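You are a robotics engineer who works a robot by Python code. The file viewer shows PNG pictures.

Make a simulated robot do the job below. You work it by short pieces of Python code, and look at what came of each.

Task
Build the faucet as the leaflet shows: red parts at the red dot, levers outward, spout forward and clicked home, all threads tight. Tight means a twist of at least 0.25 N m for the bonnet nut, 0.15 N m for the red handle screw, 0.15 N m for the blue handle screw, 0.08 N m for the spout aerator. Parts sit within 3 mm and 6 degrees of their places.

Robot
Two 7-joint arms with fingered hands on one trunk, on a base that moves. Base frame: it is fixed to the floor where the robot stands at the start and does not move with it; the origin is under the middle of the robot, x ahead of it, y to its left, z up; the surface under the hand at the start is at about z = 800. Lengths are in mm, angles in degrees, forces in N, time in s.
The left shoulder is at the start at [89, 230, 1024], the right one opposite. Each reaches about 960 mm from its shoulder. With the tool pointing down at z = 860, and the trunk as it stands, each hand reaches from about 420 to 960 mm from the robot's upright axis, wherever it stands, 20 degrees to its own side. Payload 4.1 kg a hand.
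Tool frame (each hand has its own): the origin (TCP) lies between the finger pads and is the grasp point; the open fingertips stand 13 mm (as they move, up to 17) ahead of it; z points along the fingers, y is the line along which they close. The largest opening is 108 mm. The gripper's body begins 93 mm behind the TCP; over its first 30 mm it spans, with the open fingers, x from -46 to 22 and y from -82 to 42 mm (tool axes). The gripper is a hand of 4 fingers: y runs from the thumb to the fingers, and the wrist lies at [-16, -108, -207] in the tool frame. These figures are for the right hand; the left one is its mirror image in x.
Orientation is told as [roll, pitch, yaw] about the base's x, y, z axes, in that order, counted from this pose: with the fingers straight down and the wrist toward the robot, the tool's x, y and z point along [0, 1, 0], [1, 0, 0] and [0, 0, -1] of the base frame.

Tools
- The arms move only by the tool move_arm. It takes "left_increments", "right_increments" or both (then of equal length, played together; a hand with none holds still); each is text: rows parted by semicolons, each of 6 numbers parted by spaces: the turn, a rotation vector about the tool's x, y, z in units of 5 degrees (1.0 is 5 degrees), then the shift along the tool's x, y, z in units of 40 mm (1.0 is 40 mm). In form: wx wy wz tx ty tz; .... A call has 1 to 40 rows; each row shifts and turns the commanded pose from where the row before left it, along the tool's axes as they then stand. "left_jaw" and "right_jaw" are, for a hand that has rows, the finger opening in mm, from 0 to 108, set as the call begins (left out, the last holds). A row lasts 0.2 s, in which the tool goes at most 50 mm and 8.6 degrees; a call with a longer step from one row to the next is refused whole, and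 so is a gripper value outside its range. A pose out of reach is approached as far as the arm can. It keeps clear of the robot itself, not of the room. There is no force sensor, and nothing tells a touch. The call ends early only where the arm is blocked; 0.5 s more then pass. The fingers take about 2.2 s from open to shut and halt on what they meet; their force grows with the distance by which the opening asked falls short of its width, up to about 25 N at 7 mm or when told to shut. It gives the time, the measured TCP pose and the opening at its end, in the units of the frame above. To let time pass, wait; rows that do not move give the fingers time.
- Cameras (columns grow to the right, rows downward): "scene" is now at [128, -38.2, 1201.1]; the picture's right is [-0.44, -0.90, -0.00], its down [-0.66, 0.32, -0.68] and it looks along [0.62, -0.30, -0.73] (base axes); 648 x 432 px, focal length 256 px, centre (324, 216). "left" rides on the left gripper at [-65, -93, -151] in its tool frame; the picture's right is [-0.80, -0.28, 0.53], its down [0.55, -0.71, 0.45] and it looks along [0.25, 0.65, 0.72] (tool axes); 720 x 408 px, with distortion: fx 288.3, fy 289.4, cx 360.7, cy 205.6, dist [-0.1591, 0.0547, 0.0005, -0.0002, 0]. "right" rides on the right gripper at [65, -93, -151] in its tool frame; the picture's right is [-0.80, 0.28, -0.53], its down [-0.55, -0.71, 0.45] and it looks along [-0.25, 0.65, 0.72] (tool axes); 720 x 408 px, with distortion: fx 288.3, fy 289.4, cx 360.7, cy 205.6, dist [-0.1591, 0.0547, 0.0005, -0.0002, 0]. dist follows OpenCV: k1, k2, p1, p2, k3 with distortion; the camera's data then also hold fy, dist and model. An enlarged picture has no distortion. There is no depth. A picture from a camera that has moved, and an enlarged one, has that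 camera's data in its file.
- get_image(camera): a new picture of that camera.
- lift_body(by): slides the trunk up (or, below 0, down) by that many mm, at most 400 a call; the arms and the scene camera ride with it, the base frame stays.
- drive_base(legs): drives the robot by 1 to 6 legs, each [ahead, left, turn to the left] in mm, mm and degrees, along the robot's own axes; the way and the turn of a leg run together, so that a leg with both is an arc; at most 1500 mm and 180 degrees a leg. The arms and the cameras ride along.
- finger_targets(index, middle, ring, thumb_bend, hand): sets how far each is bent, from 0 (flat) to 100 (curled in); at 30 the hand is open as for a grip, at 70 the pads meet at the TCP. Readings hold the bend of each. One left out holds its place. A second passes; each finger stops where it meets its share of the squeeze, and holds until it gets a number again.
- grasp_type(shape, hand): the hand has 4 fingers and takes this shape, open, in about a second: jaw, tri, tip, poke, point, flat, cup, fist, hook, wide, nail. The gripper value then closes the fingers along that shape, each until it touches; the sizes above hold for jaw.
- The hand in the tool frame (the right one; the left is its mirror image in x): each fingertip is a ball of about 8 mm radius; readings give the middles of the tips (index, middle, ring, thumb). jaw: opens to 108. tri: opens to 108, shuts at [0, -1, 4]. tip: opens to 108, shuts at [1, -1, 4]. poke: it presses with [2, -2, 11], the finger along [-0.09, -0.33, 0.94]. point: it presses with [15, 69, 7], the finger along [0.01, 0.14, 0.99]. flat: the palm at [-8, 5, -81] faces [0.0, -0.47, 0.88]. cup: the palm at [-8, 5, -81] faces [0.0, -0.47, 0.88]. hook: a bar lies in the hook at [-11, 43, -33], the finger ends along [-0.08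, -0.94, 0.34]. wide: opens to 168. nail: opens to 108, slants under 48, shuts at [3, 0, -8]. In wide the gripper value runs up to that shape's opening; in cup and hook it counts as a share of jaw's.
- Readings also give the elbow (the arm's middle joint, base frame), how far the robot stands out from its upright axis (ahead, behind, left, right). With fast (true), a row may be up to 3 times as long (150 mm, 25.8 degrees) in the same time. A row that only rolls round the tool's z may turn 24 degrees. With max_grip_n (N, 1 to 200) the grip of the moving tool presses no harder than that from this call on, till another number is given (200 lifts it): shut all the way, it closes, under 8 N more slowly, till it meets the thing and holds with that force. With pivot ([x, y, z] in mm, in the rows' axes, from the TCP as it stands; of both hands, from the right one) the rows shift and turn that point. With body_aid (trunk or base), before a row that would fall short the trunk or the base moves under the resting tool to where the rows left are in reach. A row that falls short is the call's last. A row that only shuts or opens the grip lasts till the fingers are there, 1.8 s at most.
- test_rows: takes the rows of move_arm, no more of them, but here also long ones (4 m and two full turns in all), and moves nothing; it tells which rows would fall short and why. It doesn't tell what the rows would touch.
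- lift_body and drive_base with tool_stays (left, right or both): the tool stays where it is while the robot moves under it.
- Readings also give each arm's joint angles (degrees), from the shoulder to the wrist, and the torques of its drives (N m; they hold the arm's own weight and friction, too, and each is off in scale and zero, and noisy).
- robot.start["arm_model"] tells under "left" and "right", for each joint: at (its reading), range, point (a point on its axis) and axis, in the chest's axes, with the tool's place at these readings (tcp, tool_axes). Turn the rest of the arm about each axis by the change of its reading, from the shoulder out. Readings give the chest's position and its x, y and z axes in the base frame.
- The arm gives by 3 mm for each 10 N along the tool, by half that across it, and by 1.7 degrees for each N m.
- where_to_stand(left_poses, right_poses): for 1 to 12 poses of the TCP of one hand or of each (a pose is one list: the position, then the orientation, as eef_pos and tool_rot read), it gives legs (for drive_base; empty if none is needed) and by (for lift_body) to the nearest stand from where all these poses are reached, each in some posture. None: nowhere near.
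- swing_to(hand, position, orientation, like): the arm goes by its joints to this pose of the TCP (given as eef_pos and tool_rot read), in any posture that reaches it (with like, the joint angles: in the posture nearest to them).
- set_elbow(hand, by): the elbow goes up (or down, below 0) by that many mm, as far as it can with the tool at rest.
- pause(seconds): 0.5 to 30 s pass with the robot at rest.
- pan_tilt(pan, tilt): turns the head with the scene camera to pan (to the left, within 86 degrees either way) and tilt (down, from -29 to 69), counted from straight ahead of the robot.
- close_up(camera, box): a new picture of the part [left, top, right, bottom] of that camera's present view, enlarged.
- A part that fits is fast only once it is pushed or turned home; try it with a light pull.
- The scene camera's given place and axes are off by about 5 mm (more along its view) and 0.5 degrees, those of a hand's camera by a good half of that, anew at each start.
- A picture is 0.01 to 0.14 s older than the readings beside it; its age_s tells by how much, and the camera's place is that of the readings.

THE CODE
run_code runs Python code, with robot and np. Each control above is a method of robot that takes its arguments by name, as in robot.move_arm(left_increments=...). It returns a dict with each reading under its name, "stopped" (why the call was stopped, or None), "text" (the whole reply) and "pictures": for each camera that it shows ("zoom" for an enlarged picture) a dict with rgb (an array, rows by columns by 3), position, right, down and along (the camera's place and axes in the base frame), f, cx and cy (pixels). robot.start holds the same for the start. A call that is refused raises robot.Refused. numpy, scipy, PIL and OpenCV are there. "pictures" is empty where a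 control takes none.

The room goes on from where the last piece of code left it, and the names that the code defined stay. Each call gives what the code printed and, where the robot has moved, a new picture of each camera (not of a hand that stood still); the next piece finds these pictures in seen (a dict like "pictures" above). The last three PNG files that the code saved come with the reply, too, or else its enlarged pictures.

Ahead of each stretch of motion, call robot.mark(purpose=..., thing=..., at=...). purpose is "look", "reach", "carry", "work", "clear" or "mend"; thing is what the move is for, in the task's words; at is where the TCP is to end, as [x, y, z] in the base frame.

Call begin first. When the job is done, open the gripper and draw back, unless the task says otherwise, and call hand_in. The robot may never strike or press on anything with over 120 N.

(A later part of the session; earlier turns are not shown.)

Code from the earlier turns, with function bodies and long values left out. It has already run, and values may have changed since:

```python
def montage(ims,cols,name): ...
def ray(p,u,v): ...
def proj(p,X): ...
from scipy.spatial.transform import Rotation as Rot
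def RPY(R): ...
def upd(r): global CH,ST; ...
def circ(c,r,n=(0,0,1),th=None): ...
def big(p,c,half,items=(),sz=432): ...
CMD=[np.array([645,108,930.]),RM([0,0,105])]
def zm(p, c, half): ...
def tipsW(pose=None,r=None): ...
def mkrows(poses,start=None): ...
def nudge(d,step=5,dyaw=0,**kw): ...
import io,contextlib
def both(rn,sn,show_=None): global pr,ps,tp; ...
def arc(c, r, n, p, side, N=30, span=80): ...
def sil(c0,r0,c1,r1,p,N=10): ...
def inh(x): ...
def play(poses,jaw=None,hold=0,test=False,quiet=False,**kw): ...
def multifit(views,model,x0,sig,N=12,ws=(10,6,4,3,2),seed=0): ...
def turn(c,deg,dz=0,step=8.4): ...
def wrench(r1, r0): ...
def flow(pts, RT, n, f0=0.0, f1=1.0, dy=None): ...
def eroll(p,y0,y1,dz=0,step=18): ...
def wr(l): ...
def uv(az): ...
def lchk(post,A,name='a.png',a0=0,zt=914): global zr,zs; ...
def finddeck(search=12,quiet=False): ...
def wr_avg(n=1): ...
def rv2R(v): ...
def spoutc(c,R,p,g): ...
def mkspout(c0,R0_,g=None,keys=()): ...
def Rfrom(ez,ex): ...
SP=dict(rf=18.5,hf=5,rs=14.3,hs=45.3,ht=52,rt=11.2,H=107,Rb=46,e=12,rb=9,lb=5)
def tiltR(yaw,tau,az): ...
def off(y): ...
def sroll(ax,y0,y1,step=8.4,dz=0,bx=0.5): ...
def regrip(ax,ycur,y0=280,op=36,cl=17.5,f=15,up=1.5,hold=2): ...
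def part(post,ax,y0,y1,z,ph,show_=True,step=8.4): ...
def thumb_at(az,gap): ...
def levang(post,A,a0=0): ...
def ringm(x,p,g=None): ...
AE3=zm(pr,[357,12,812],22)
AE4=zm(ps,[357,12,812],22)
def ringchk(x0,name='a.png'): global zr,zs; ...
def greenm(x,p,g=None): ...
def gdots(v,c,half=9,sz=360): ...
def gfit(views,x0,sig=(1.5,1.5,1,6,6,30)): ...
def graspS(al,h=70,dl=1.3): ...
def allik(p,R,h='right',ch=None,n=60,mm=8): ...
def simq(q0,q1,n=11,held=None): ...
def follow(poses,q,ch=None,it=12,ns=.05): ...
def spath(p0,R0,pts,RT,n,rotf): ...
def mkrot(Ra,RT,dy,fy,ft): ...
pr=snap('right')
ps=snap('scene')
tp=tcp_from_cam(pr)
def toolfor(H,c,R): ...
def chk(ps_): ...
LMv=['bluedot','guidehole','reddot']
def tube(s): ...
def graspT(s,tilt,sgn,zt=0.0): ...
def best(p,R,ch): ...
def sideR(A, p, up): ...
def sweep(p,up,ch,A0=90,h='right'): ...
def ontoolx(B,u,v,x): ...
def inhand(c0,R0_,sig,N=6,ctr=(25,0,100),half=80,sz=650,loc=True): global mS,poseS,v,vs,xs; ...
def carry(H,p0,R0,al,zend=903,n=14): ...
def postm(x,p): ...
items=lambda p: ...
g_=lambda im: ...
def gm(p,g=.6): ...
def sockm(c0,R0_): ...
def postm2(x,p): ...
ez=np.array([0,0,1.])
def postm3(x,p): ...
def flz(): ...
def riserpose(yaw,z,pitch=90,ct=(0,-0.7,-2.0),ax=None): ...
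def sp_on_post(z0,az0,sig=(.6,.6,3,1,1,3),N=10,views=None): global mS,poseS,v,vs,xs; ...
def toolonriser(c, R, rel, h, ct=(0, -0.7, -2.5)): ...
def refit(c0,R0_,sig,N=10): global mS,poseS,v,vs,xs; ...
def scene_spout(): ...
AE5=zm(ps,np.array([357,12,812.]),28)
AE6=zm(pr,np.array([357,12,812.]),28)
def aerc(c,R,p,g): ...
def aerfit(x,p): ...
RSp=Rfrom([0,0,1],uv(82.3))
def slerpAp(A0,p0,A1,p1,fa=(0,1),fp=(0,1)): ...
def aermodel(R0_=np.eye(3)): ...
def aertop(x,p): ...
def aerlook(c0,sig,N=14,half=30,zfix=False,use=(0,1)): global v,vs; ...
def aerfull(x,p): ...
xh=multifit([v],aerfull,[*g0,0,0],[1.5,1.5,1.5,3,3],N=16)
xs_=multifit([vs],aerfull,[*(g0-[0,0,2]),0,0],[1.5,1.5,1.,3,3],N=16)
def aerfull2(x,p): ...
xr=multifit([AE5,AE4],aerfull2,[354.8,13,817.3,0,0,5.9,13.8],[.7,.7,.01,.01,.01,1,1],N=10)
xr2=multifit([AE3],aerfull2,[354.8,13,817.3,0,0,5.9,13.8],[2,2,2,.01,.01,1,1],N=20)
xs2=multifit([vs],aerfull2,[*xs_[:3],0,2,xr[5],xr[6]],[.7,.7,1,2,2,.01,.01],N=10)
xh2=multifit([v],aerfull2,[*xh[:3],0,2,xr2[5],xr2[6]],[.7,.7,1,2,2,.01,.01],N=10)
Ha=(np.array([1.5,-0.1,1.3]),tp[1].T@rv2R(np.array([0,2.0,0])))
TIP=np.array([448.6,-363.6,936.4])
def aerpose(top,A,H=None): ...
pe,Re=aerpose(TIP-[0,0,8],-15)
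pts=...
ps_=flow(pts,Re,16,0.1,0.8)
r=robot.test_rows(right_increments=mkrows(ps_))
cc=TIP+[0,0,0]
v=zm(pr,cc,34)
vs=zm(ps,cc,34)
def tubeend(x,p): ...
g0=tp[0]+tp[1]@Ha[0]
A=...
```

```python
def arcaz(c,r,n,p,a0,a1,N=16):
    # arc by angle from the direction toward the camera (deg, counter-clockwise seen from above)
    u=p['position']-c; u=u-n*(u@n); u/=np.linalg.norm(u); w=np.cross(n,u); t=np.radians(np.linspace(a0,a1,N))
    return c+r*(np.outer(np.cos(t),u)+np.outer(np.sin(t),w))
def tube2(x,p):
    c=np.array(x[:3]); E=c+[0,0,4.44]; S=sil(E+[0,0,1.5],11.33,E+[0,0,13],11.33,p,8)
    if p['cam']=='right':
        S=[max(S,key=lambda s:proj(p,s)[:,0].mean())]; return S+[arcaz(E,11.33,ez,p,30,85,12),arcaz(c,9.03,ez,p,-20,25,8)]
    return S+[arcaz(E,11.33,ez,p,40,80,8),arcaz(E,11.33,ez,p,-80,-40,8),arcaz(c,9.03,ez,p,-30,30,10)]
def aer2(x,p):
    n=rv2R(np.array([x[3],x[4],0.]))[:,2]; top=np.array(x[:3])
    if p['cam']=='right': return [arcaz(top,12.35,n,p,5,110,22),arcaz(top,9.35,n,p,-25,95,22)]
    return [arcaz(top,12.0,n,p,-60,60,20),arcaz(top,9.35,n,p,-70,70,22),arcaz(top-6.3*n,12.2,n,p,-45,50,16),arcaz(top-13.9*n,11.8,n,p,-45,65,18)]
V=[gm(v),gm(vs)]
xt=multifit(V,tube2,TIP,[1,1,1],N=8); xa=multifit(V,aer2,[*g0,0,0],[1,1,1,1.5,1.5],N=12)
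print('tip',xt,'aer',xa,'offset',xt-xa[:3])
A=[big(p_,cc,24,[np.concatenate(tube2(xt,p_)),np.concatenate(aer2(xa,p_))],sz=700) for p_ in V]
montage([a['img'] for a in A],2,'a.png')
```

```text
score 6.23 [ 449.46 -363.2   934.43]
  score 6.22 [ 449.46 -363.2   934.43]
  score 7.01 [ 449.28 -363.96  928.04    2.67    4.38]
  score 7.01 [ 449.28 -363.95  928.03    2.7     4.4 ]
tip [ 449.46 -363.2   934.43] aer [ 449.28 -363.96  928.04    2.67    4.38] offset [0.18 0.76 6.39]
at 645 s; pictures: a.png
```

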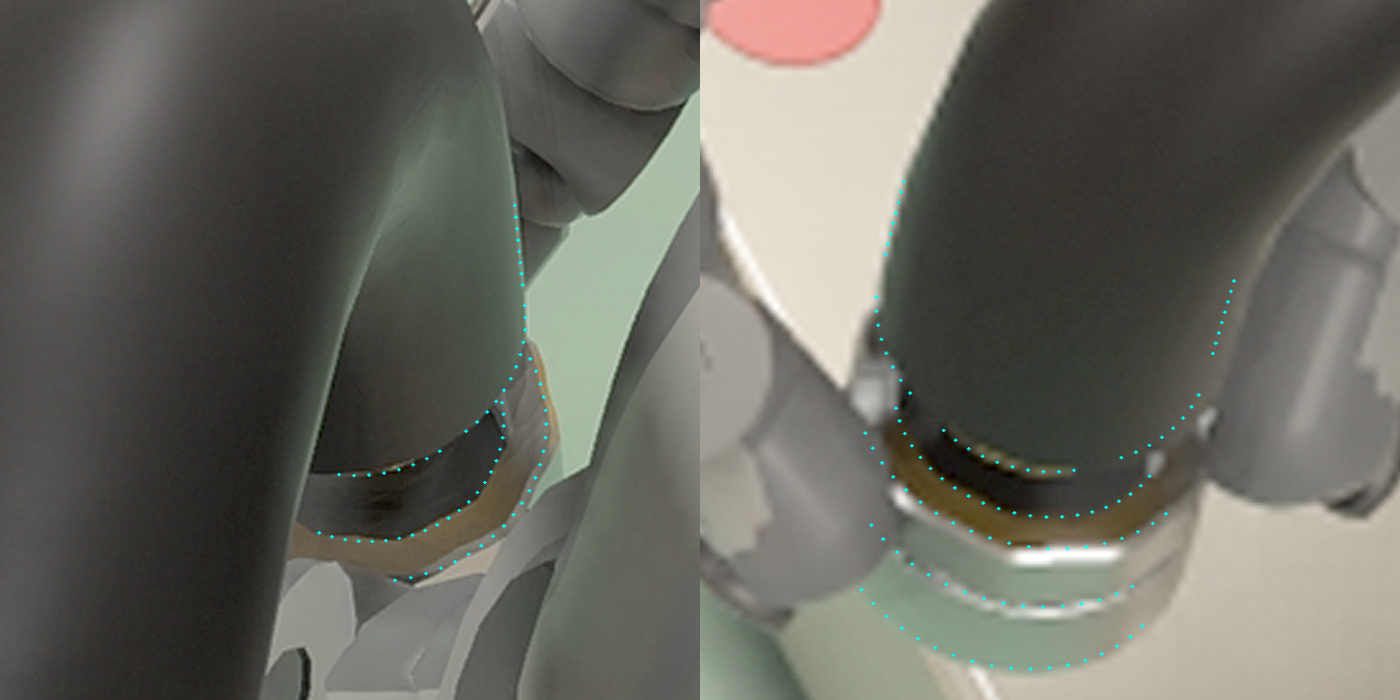

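```python
def aercal(x,p):
    top=np.array(x[:3]); n=ez; th=np.linspace(0,2*np.pi,48,endpoint=False)
    L=[circ(top,12.2,n,th),circ(top,9.35,n,th),arcaz(top-x[3]*n,x[5],n,p,-60,60,20),arcaz(top-x[4]*n,x[6],n,p,-70,70,24)]
    return L+sil(top-(x[3]+1)*n,x[5],top-(x[4]-1)*n,x[5],p,6)
x3=multifit([AE3],aercal,[354.1,12.7,817.1,6.4,14.6,12.1,11.9],[1,1,1,.7,.7,.3,.4],N=20)
t6=np.array([354.8,13,817.3]); B6=big(AE6,t6-[0,0,5],22,[],sz=420); 
d0=ray(B6,97,205); d0=d0[1] if isinstance(d0,tuple) else d0; t6=B6['position']+d0*np.linalg.norm(t6-B6['position'])
A=[big(AE3,x3[:3]-[0,0,5],20,[np.concatenate(aercal(x3,AE3))],sz=700),big(AE6,np.array([355,13,815.]),22,[],sz=700)]
montage([a['img'] for a in A],2,'a.png')
```

```text
score 7.07 [354.99  12.16 817.77   6.8   16.04  12.69  12.64]
  score 7.04 [354.54  12.43 817.48   6.43  16.14  12.73  12.63]
at 645 s; pictures: a.png
```

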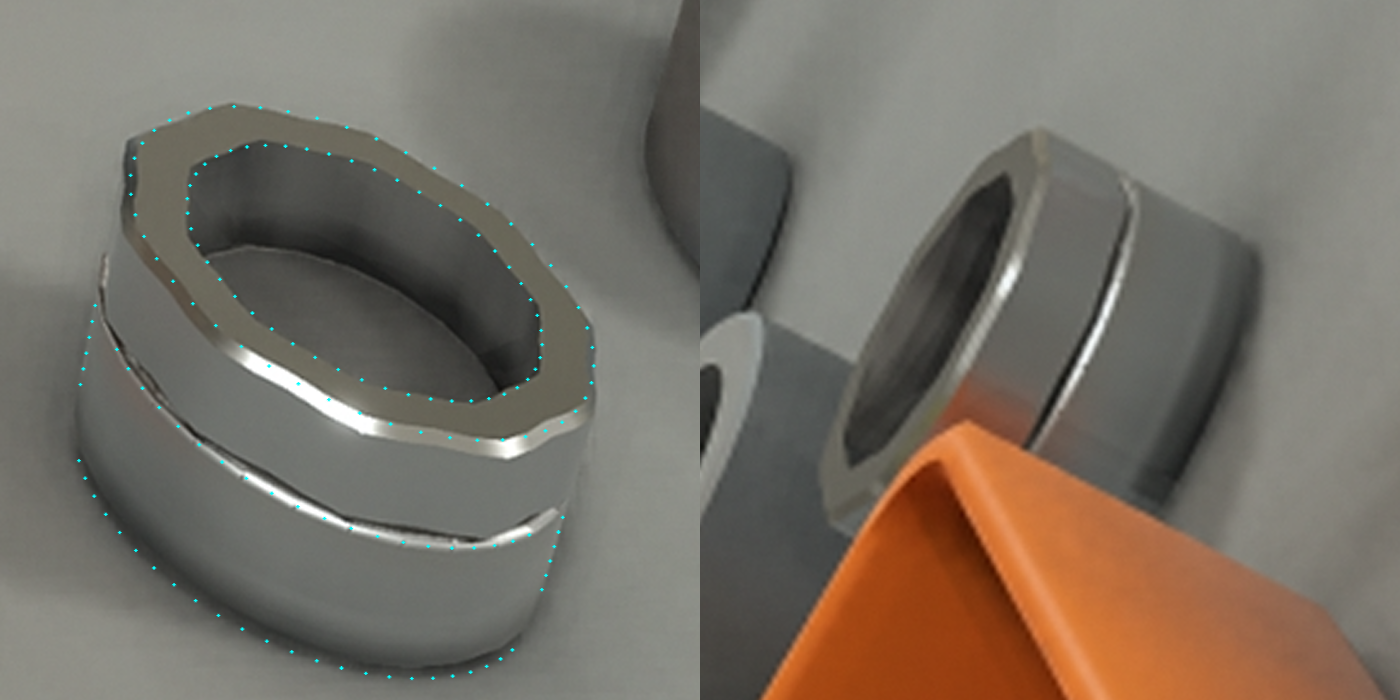

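```python
def aer2(x,p):
    n=rv2R(np.array([x[3],x[4],0.]))[:,2]; top=np.array(x[:3])
    if p['cam']=='right': return [arcaz(top-.4*n,12.5,n,p,5,110,22),arcaz(top,9.35,n,p,-25,95,22)]
    return [arcaz(top,12.0,n,p,-60,60,20),arcaz(top,9.35,n,p,-70,70,22),arcaz(top-6.5*n,12.5,n,p,-45,50,16),arcaz(top-13.6*n,12.45,n,p,-45,65,18)]+[max(sil(top-7*n,12.6,top-13*n,12.6,p,6),key=lambda s:proj(p,s)[:,0].mean())]
xa=multifit(V,aer2,[*xa[:3],1,1],[1,1,1,2,2],N=16)
print('tip',xt,'aer',xa,'offset',xt-xa[:3])
AE5['cam']='scene'; xr=multifit([gm(AE5)],aer2,[355,13.3,817.3,0,0],[.5,.5,.01,2,2],N=8); print('rest check',xr)
A=[big(p_,cc,24,[np.concatenate(aer2(xa,p_))],sz=700) for p_ in V]
montage([a['img'] for a in A],2,'a.png')
```

```text
score 7.02 [ 449.36 -364.11  928.19    1.42    3.38]
  score 7.02 [ 449.39 -364.1   928.19    1.4     3.53]
tip [ 449.46 -363.2   934.43] aer [ 449.36 -364.11  928.19    1.42    3.38] offset [0.1  0.91 6.24]
  score 6.39 [354.8   13.45 817.3    2.06   2.72]
  score 6.28 [354.81  13.47 817.3    2.6    2.84]
rest check [354.8   13.45 817.3    2.06   2.72]
at 645 s; pictures: a.png
```

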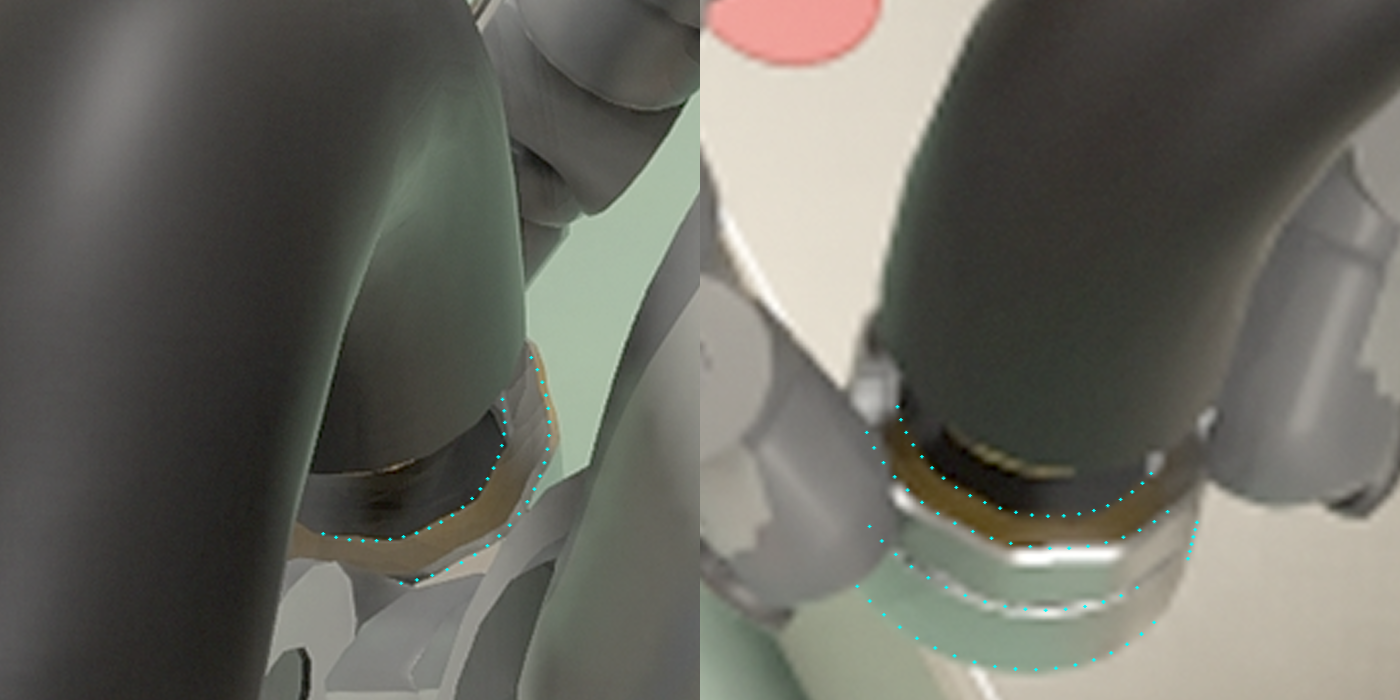

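```python
robot.mark(purpose='work',thing='aerator',at=(CMD[0]+[0.1,0.85,7.5]).tolist())
r_f=dict(ST); p0=CMD[0].copy()
play([(p0+[0.1,0.85,3.5],CMD[1]),(p0+[0.1,0.85,6.0],CMD[1])],quiet=True); print(wrench(ST,r_f)[0],np.array(ST['right_eef_pos'])-CMD[0])
def tipfit(dz,N=10):
    global V,xt,xa,v,vs
    both(LMv,LMv); v=zm(pr,cc,30); vs=zm(ps,cc,30); V=[gm(v),gm(vs)]
    xt=multifit(V,tube2,xt,[.7,.7,.7],N=6); xa=multifit(V,aer2,[*(xt-[0,0,dz]),1.5,3],[.7,.7,1,2,2],N=N)
    print('tip',xt,'aer',xa,'offset',xt-xa[:3])
    A=[big(p_,cc,24,[np.concatenate(aer2(xa,p_)),np.concatenate(tube2(xt,p_))],sz=600) for p_ in V]+[big(p_,cc,24,[],sz=600) for p_ in V]
    montage([a['img'] for a in A],2,'a.png')
tipfit(0.3)
```

```text
[-0.85 -0.69  1.13  0.18 -0.18 -0.14] [-0.54 -0.03 -0.4 ]
   r511 corr [ 1.52 -0.68  0.12 -0.01  0.09  0.04] used ['bluedot', 'reddot'] bad []
   s512 corr [0.   0.03 0.04 0.01 0.01 0.01] used ['bluedot', 'guidehole', 'reddot'] bad []
tcp by cam [ 451.31 -364.    934.55] [38.26  0.6  75.13] vs cmd [ 0.67 -0.83  0.05]
  score 6.52 [ 449.29 -363.26  934.83]
  score 6.51 [ 449.32 -363.28  934.89]
  score 6.68 [ 449.17 -363.34  934.73    3.22    2.74]
  score 6.66 [ 449.17 -363.34  934.73    3.28    2.89]
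tip [ 449.29 -363.26  934.83] aer [ 449.17 -363.34  934.73    3.22    2.74] offset [0.13 0.08 0.11]
at 646 s; pictures: scene, right, a.png
```

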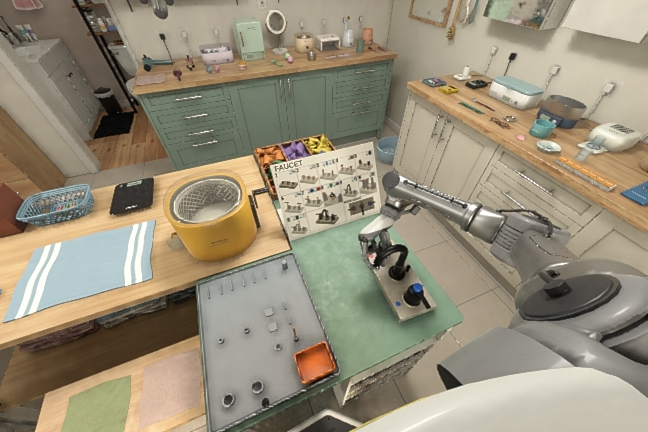

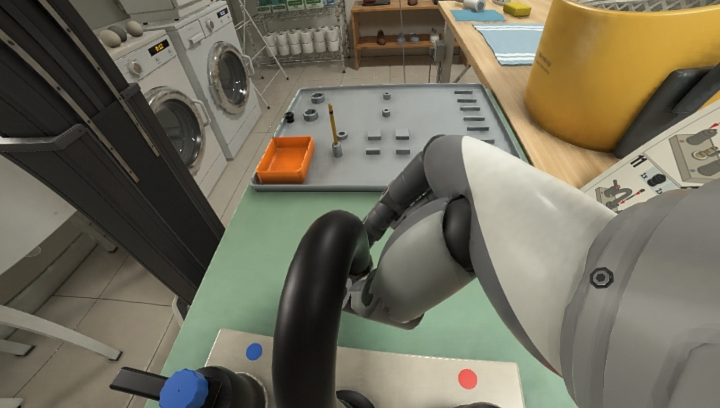

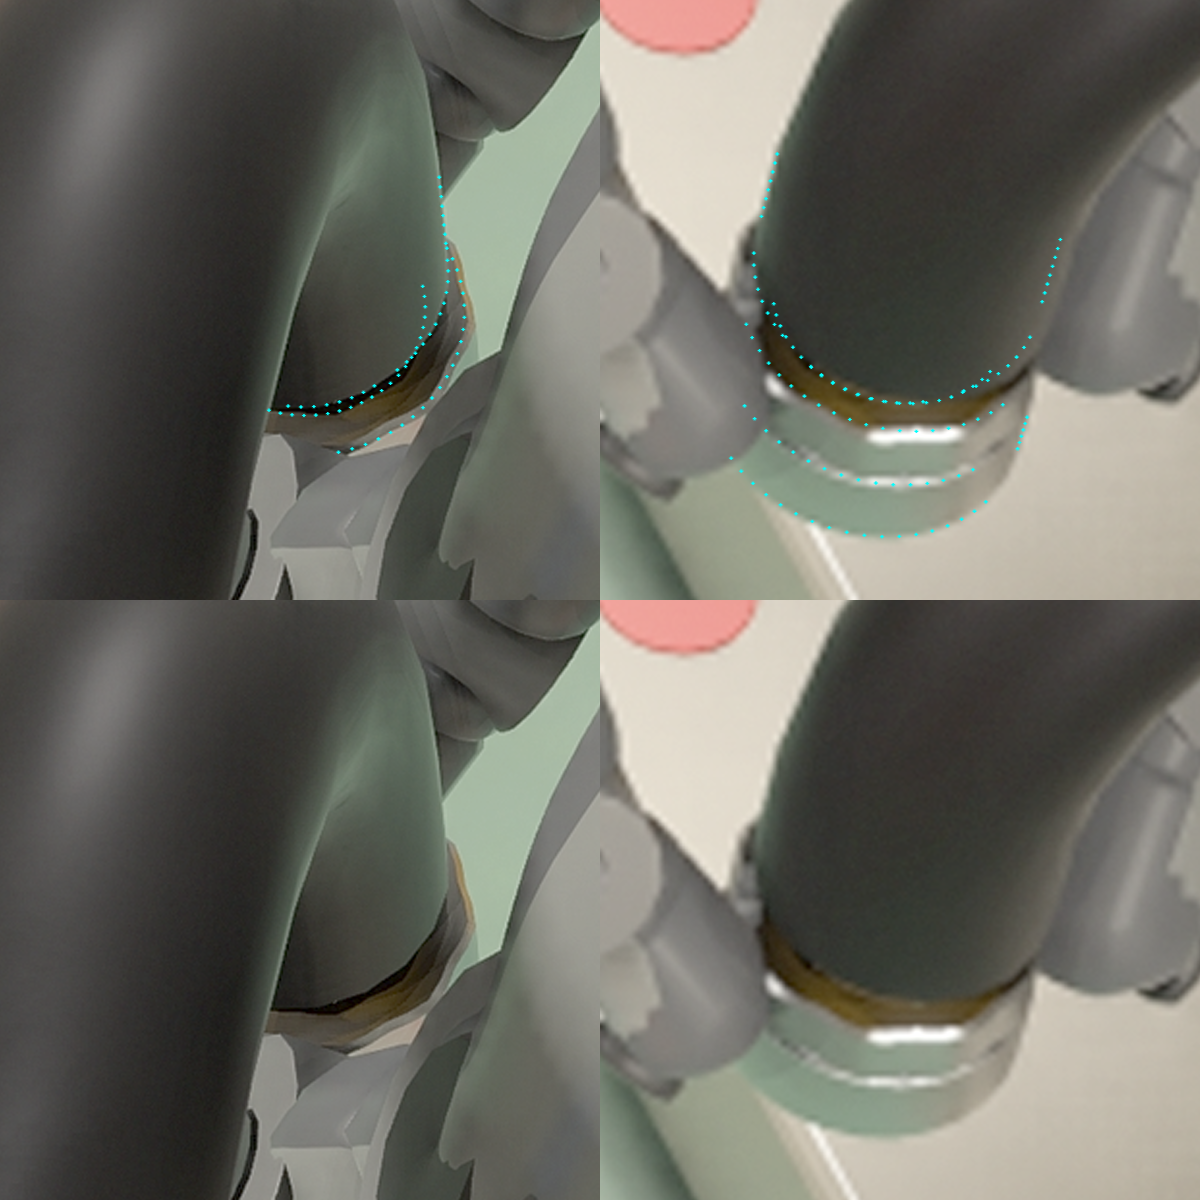

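```python
r_f=dict(ST)
nudge([0,0,2.2],quiet=True); print(wrench(ST,r_f)[0],np.array(ST['right_eef_pos'])-CMD[0],ST['right_fingertips'])
tipfit(-0.8)
print('top in tool',tp[1].T@(xa[:3]-tp[0]))
```

```text
[ 0.25  0.2  -1.3  -0.12 -0.1  -0.1 ] [-0.54 -0.03  1.  ] [[0.8, 16.5, 4.1], [-9.4, -2.3, -63.0], [-27.6, -4.8, -71.3], [-1.0, -19.9, 3.0]]
   r513 corr [ 1.09 -1.43 -0.45 -0.05  0.04 -0.02] used ['bluedot', 'reddot'] bad []
   s514 corr [-0.01  0.03  0.03  0.    0.01  0.01] used ['bluedot', 'guidehole', 'reddot'] bad []
tcp by cam [ 450.8  -363.88  937.71] [38.25  0.56 75.16] vs cmd [ 0.16 -0.71  1.01]
  score 7.33 [ 449.39 -363.43  932.96]
  score 7.27 [ 449.32 -363.37  933.08]
  score 5.66 [ 449.12 -363.64  935.66   -1.59    1.07]
  score 5.65 [ 449.14 -363.62  935.69   -1.46    1.43]
tip [ 449.39 -363.43  932.96] aer [ 449.12 -363.64  935.66   -1.59    1.07] offset [ 0.27  0.22 -2.7 ]
top in tool [ 0.05 -0.18  2.66]
at 647 s; pictures: scene, right, a.png
```

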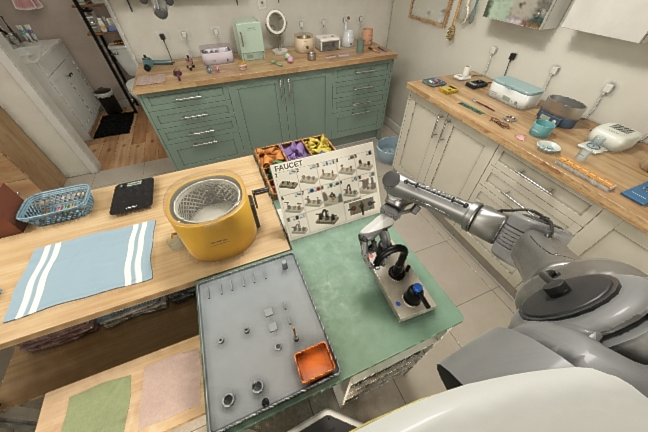

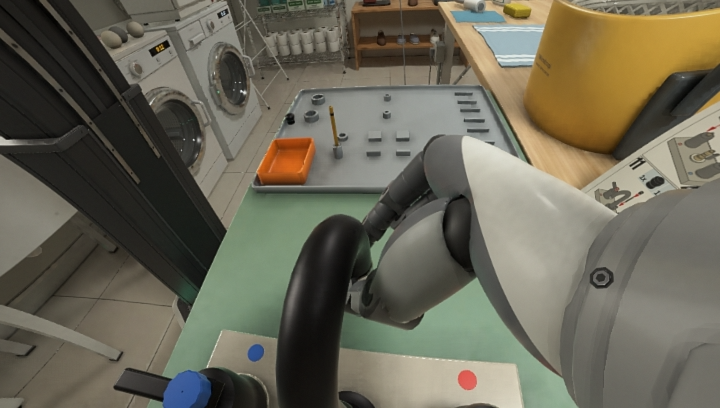

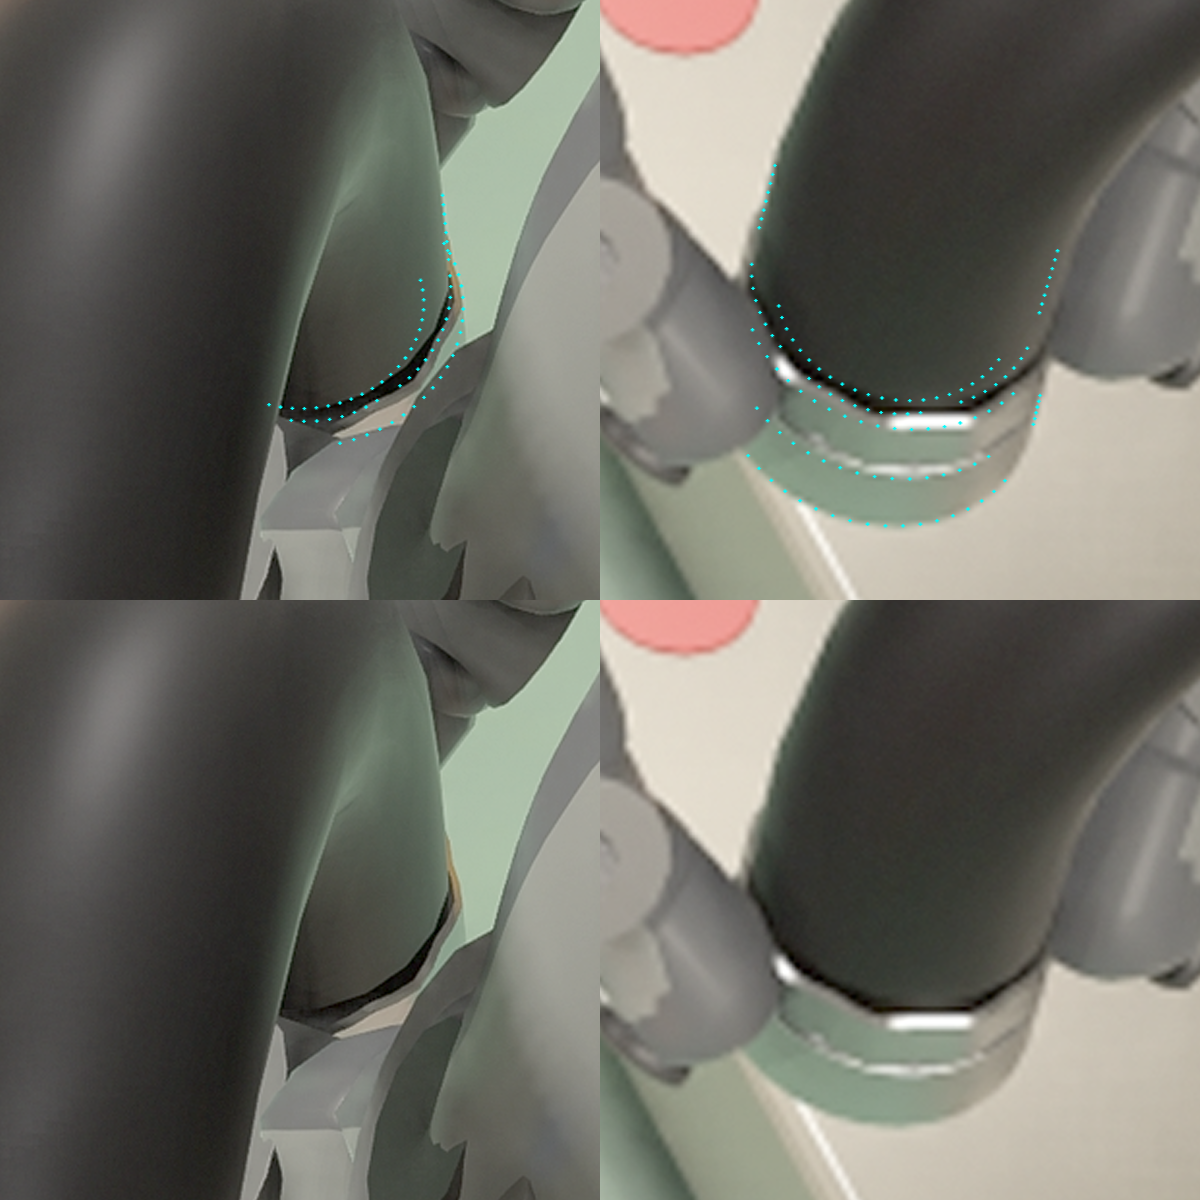

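```python
def aerz(z0=None):
    # aerator height from the scene view, with the axis fixed under the tube end
    global pr,ps,v,vs,V,xt
    both(LMv,LMv); v=zm(pr,cc,30); vs=zm(ps,cc,30); V=[gm(v),gm(vs)]
    def m(x,p):
        top=np.array(x[:3]); return [arcaz(top-.4*ez,12.4,ez,p,-40,40,14),arcaz(top-6.5*ez,12.5,ez,p,-40,45,16),arcaz(top-13.6*ez,12.45,ez,p,-35,65,18)]
    def mt(x,p): return sil(np.r_[x[:2],941.],11.33,np.r_[x[:2],951.],11.33,p,8)
    with contextlib.redirect_stdout(io.StringIO()):
        x=multifit([V[1]],m,[449.0,-363.1,z0],[.25,.25,1.2],N=10)
    print('aerator top (scene)',x)
    A=[big(V[0],cc,24,[],sz=600),big(V[1],cc,24,[np.concatenate(m(x,V[1]))],sz=600)]
    montage([a['img'] for a in A],2,'a.png'); return x
aerz(936.5)
nudge([0,0,1.6],quiet=True); print(wrench(ST,r_f)[0],np.array(ST['right_eef_pos'])-CMD[0],ST['right_fingertips'])
aerz(937.5)
```

```text
r515 corr [ 1.09 -1.43 -0.46 -0.05  0.04 -0.02] used ['bluedot', 'reddot'] bad []
   s516 corr [-0.01  0.03  0.03  0.    0.01  0.01] used ['bluedot', 'guidehole', 'reddot'] bad []
tcp by cam [ 450.8  -363.88  937.71] [38.25  0.56 75.16] vs cmd [ 0.16 -0.71  1.01]
aerator top (scene) [ 448.59 -363.5   936.94]
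[ 1.01  0.98  0.56 -0.15 -0.14 -0.13] [-0.34  0.07 -0.2 ] [[0.8, 16.5, 4.1], [-9.4, -2.3, -63.0], [-27.6, -4.8, -71.3], [-1.0, -19.9, 3.0]]
   r517 corr [ 1.08 -1.42 -0.46 -0.05  0.04 -0.02] used ['bluedot', 'reddot'] bad []
   s518 corr [ 0.03  0.01 -0.01  0.01  0.01  0.02] used ['bluedot', 'guidehole', 'reddot'] bad []
tcp by cam [ 450.97 -363.77  938.12] [38.3   0.58 75.14] vs cmd [ 0.33 -0.61 -0.18]
aerator top (scene) [ 448.6  -363.38  936.7 ]
at 647 s; pictures: scene, a.png
```

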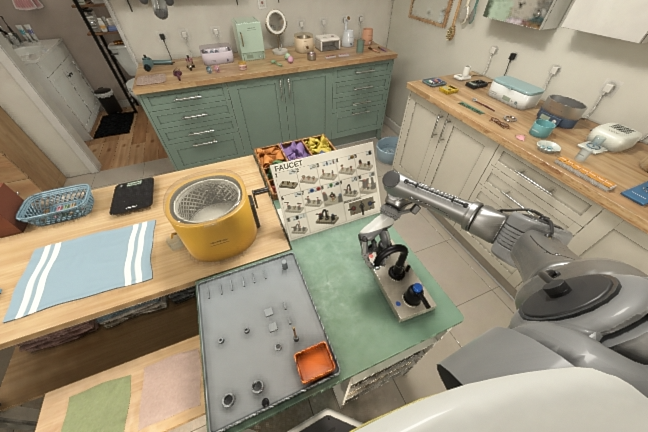

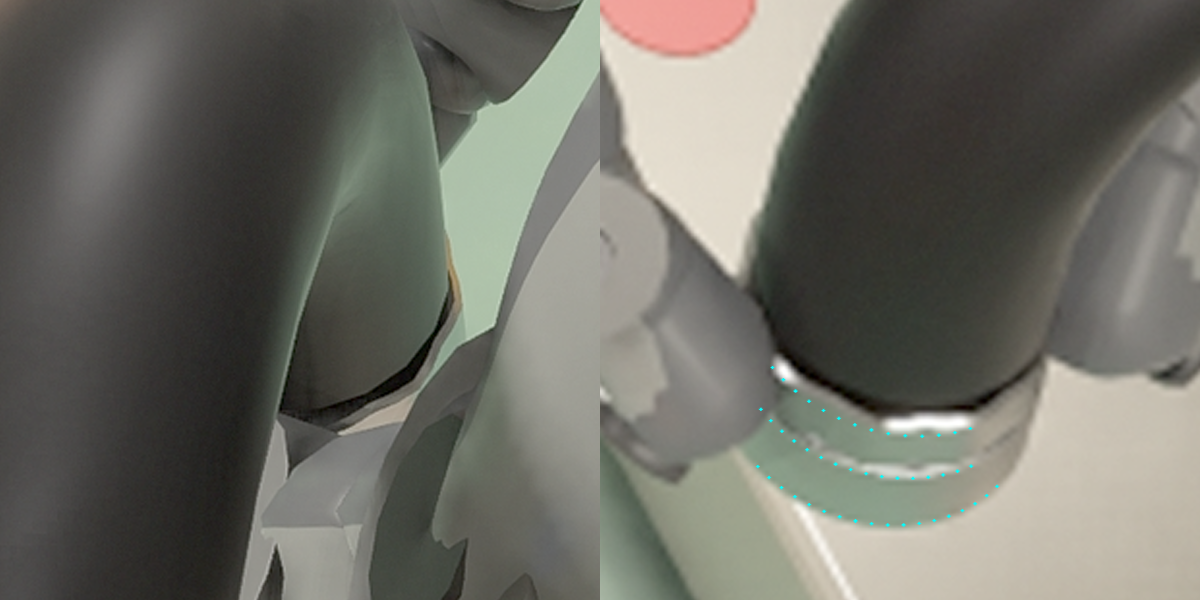

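```python
AX=(CMD[0]+CMD[1]@np.array([1.0,-0.2,1.8]))[:2]; print(AX)
Acur=-15.0
def aerin(show_=True):
    # aerator in the tool frame from the hand camera, by the tube end and the aerator rim
    global pr,ps,v,vs
    both(LMv,LMv); v=zm(pr,cc,30); vs=zm(ps,cc,30)
    A=[big(gm(p_),cc,26,[circ(np.array([449.1,-363.4,936.8]),12.4,ez,np.linspace(0,2*np.pi,36)),tipsW(tp)[[0,3]]],sz=600) for p_ in (v,vs)]
    montage([a['img'] for a in A],2,'a.png'); print('axis pt in tool',tp[1].T@(np.array([449.1,-363.4,tp[0][2]-2.6])-tp[0]))
play(turn(AX,56,dz=0.2,step=8),quiet=True); Acur+=56
print(wr(ST)[1],np.array(ST['right_eef_pos'])-CMD[0],ST['right_fingertips'],ST['right_opening'],ST['right_joint angles'])
aerin()
```

```text
[ 448.75 -362.88]
[-1.53  1.49 -0.01  0.14] [-0.05 -0.23  0.3 ] [[0.8, 16.5, 4.1], [-9.4, -2.3, -63.0], [-27.6, -4.8, -71.3], [-1.0, -19.9, 3.0]] 24.1 [46.4, 49.4, -65.2, 80.7, 105.3, -106.2, -78.9]
   r519 corr [ 1.54  0.27  0.08 -0.09  0.12  0.07] used ['bluedot', 'guidehole'] bad []
   s520 corr [-0.    0.02  0.01  0.01  0.01  0.02] used ['bluedot', 'guidehole', 'reddot'] bad []
tcp by cam [ 450.52 -361.33  938.7 ] [ 38.17   0.55 130.97] vs cmd [0.47 0.14 0.21]
axis pt in tool [ 0.3  -0.61  3.55]
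at 649 s; pictures: scene, right, a.png
```

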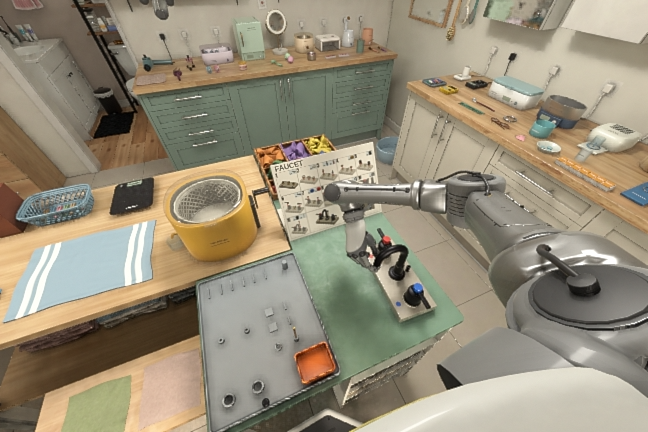

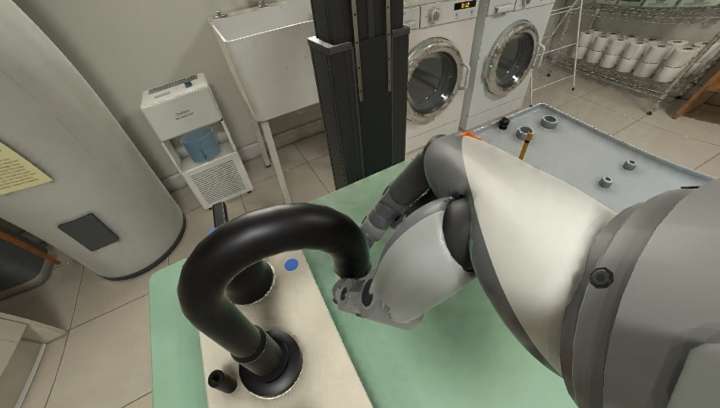

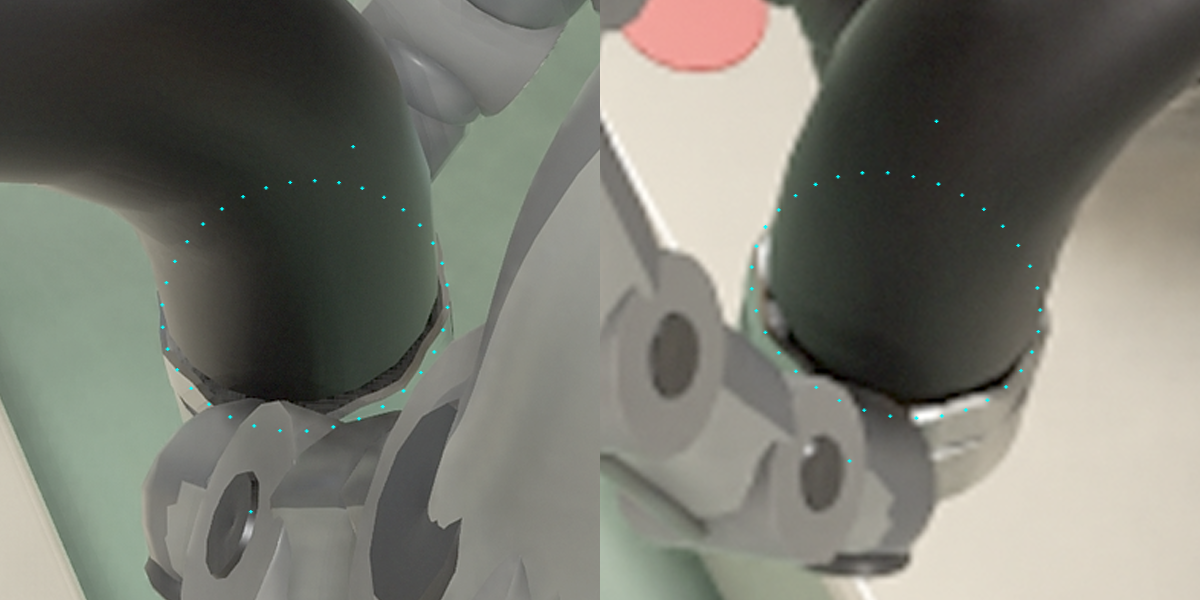

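```python
tr=turn(AX,132,dz=0.4,step=8.3)
r=robot.test_rows(right_increments=mkrows(tr)); print(r['text'])
if 'every row' in r['text']:
    play(tr[:8],quiet=True); Acur+=66
    print(wr(ST)[1],np.array(ST['right_eef_pos'])-CMD[0],ST['right_fingertips'],ST['right_opening'],ST['right_joint angles'],ST['right_elbow'])
    aerin()
```

```text
every row is in reach
right fingertips at the last pose, as now bent (base frame): [[448.0, -380.0, 937.0], [400.0, -356.0, 984.0], [382.0, -350.0, 980.0], [450.0, -343.0, 938.0]]
[-0.57  0.59 -0.    0.13] [-0.1   1.53  1.  ] [[-0.2, 17.1, 4.1], [-9.4, -2.3, -63.0], [-27.6, -4.8, -71.3], [-0.7, -19.0, 2.7]] 24.1 [66.2, 46.9, -106.5, 109.3, 83.9, -99.9, -101.8] [405.0, -435.4, 1323.4]
   r521 corr [ 0.17  1.33 -0.69 -0.03  0.03 -0.04] used ['guidehole', 'reddot'] bad []
   s522 corr [ 0.02  0.04  0.   -0.   -0.    0.  ] used ['bluedot', 'guidehole', 'reddot'] bad []
tcp by cam [ 447.84 -360.23  939.3 ] [  38.01    0.82 -163.16] vs cmd [-0.15  0.9   0.6 ]
axis pt in tool [ 1.08 -0.25  4.15]
at 651 s; pictures: scene, right, a.png
```

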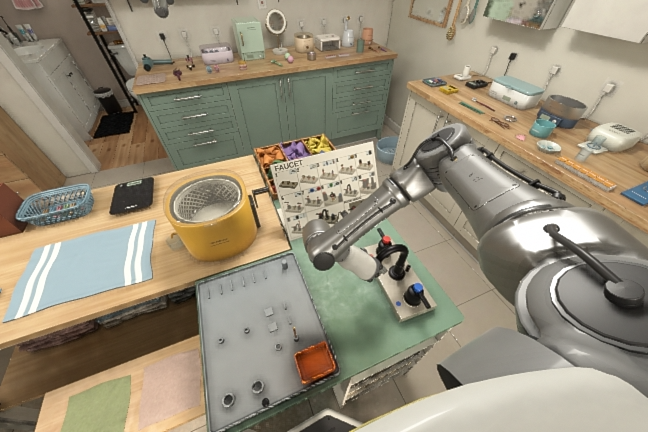

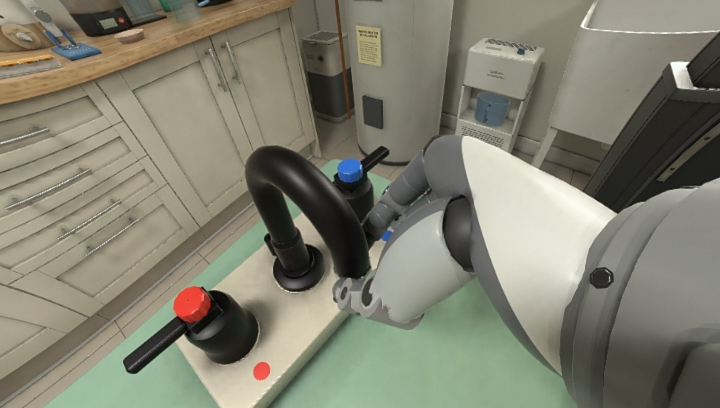

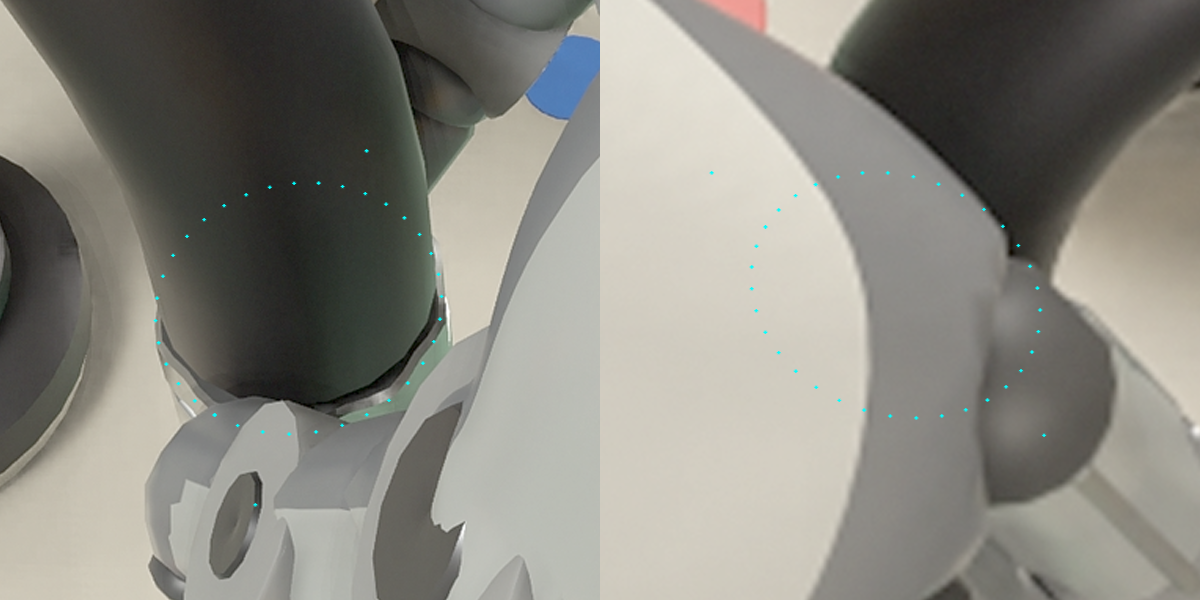

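```python
play(tr[8:],quiet=True); Acur+=66
print(wr(ST)[1],np.array(ST['right_eef_pos'])-CMD[0],ST['right_fingertips'],ST['right_opening'],ST['right_joint angles'],ST['right_elbow'])
aerin(); V0=gm(v); r_g=dict(ST)
nudge([0,0,-3.2],quiet=True); print(wrench(ST,r_g)[0],np.array(ST['right_eef_pos'])-CMD[0],ST['right_fingertips'])
aerin()
rim=circ(np.array([449.1,-363.4,938.]),12.4,ez,np.linspace(0,2*np.pi,36))
montage([big(V0,cc,22,[rim],sz=700)['img'],big(gm(v),cc,22,[rim],sz=700)['img']],2,'a.png')
```

```text
[-0.29 -0.85  0.01  0.08] [-0.74 -0.44  2.1 ] [[0.0, 17.8, 4.4], [-9.4, -2.3, -63.0], [-27.6, -4.8, -71.3], [-1.7, -17.6, 2.6]] 24.2 [66.4, 52.5, -136.4, 129.3, 21.0, -100.0, -126.2] [379.3, -474.9, 1333.4]
   r523 corr [ 0.21  1.02 -0.11 -0.02  0.01  0.09] used ['bluedot', 'reddot'] bad []
   s524 corr [-0.01 -0.05  0.02  0.01  0.01 -0.  ] used ['reddot'] bad []
tcp by cam [ 445.53 -362.34  939.68] [ 38.15   1.07 -97.34] vs cmd [-1.31  0.52  0.79]
axis pt in tool [1.29 0.65 4.3 ]
[ 1.29 -0.29 -6.55 -0.12 -0.29  0.01] [-1.54 -0.64  3.4 ] [[1.1, 17.9, 4.1], [-9.4, -2.3, -63.0], [-27.6, -4.8, -71.3], [0.8, -17.6, 2.2]]
   r525 corr [-0.07 -1.   -0.43  0.02  0.01 -0.02] used ['bluedot', 'reddot'] bad []
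   s526 corr [-0.01 -0.04  0.01  0.    0.01 -0.  ] used ['reddot'] bad []
tcp by cam [ 445.83 -362.39  938.92] [ 38.09   0.95 -97.16] vs cmd [-1.02  0.46  3.22]
axis pt in tool [1.06 0.63 4.12]
at 654 s; pictures: scene, right, a.png
```

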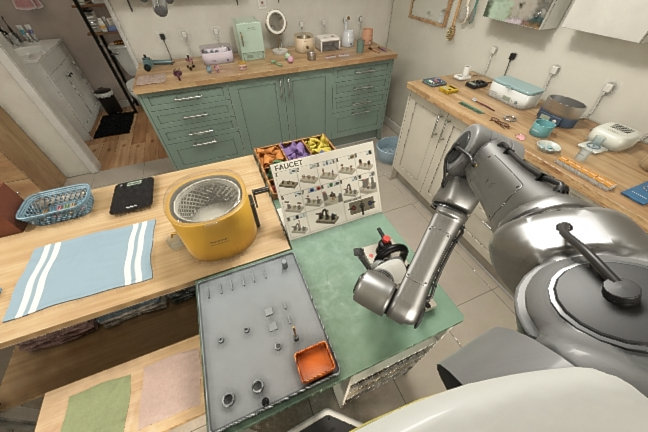

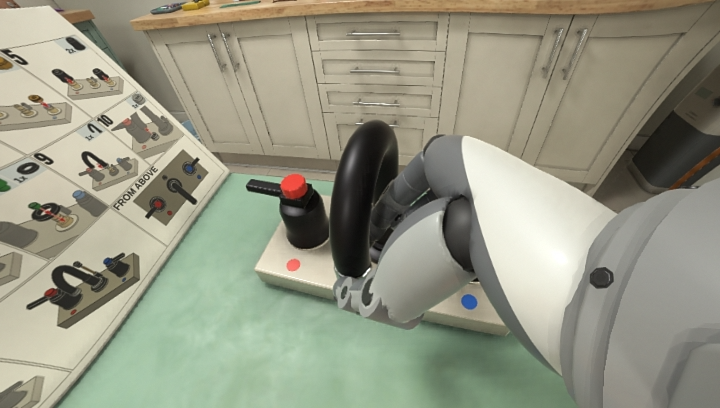

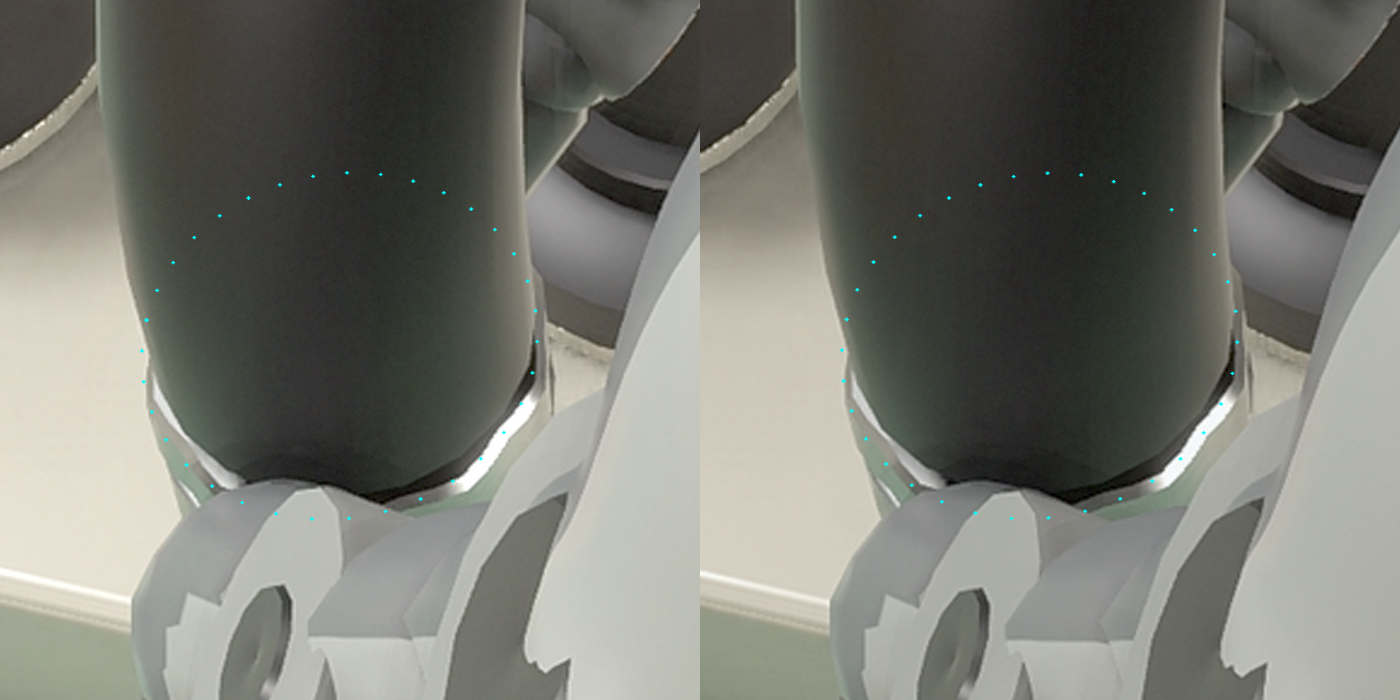

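```python
def back(deg=188,dz=0,jaw=38):
    global Acur
    play([tuple(CMD)]+turn(AX,-deg,dz=dz,step=8.5),jaw=jaw,quiet=True); Acur-=deg
    print('A',Acur,np.array(ST['right_eef_pos'])-CMD[0],ST['right_fingertips'],ST['right_opening'],ST['right_joint angles'])
back()
aerin()
x=aerz(938.3); print(finddeck())
print('axis pt in tool',tp[1].T@(np.array([449.1,-363.4,tp[0][2]-2.6])-tp[0]))
```

```text
A -15.0 [-1.04 -0.33  0.9 ] [[1.4, 25.8, 4.2], [-9.2, -3.0, -50.7], [-26.8, -8.0, -59.7], [-1.7, -27.0, 3.5]] 40.0 [49.6, 65.6, -79.1, 79.3, 138.9, -69.8, -62.5]
   r527 corr [ 1.27 -0.36 -2.23 -0.04  0.01 -0.11] used ['bluedot', 'reddot'] bad []
   s528 corr [0.01 0.05 0.04 0.01 0.   0.02] used ['bluedot', 'guidehole', 'reddot'] bad []
tcp by cam [ 450.97 -363.79  936.63] [38.48  0.93 75.05] vs cmd [ 0.33 -0.63  0.94]
axis pt in tool [-0.13 -0.06  3.22]
   r529 corr [ 1.27 -0.36 -2.23 -0.04  0.01 -0.11] used ['bluedot', 'reddot'] bad []
   s530 corr [0.02 0.04 0.03 0.01 0.   0.01] used ['bluedot', 'guidehole', 'reddot'] bad []
tcp by cam [ 450.97 -363.79  936.63] [38.48  0.93 75.05] vs cmd [ 0.33 -0.63  0.93]
aerator top (scene) [ 448.31 -363.71  937.99]
deck moved [-0.11  0.05] turn 0.07 n 3 res 0.15
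(array([-0.11,  0.05]), np.float64(0.07358452839452657))
axis pt in tool [-0.13 -0.06  3.22]
at 660 s; pictures: scene, right, a.png
```

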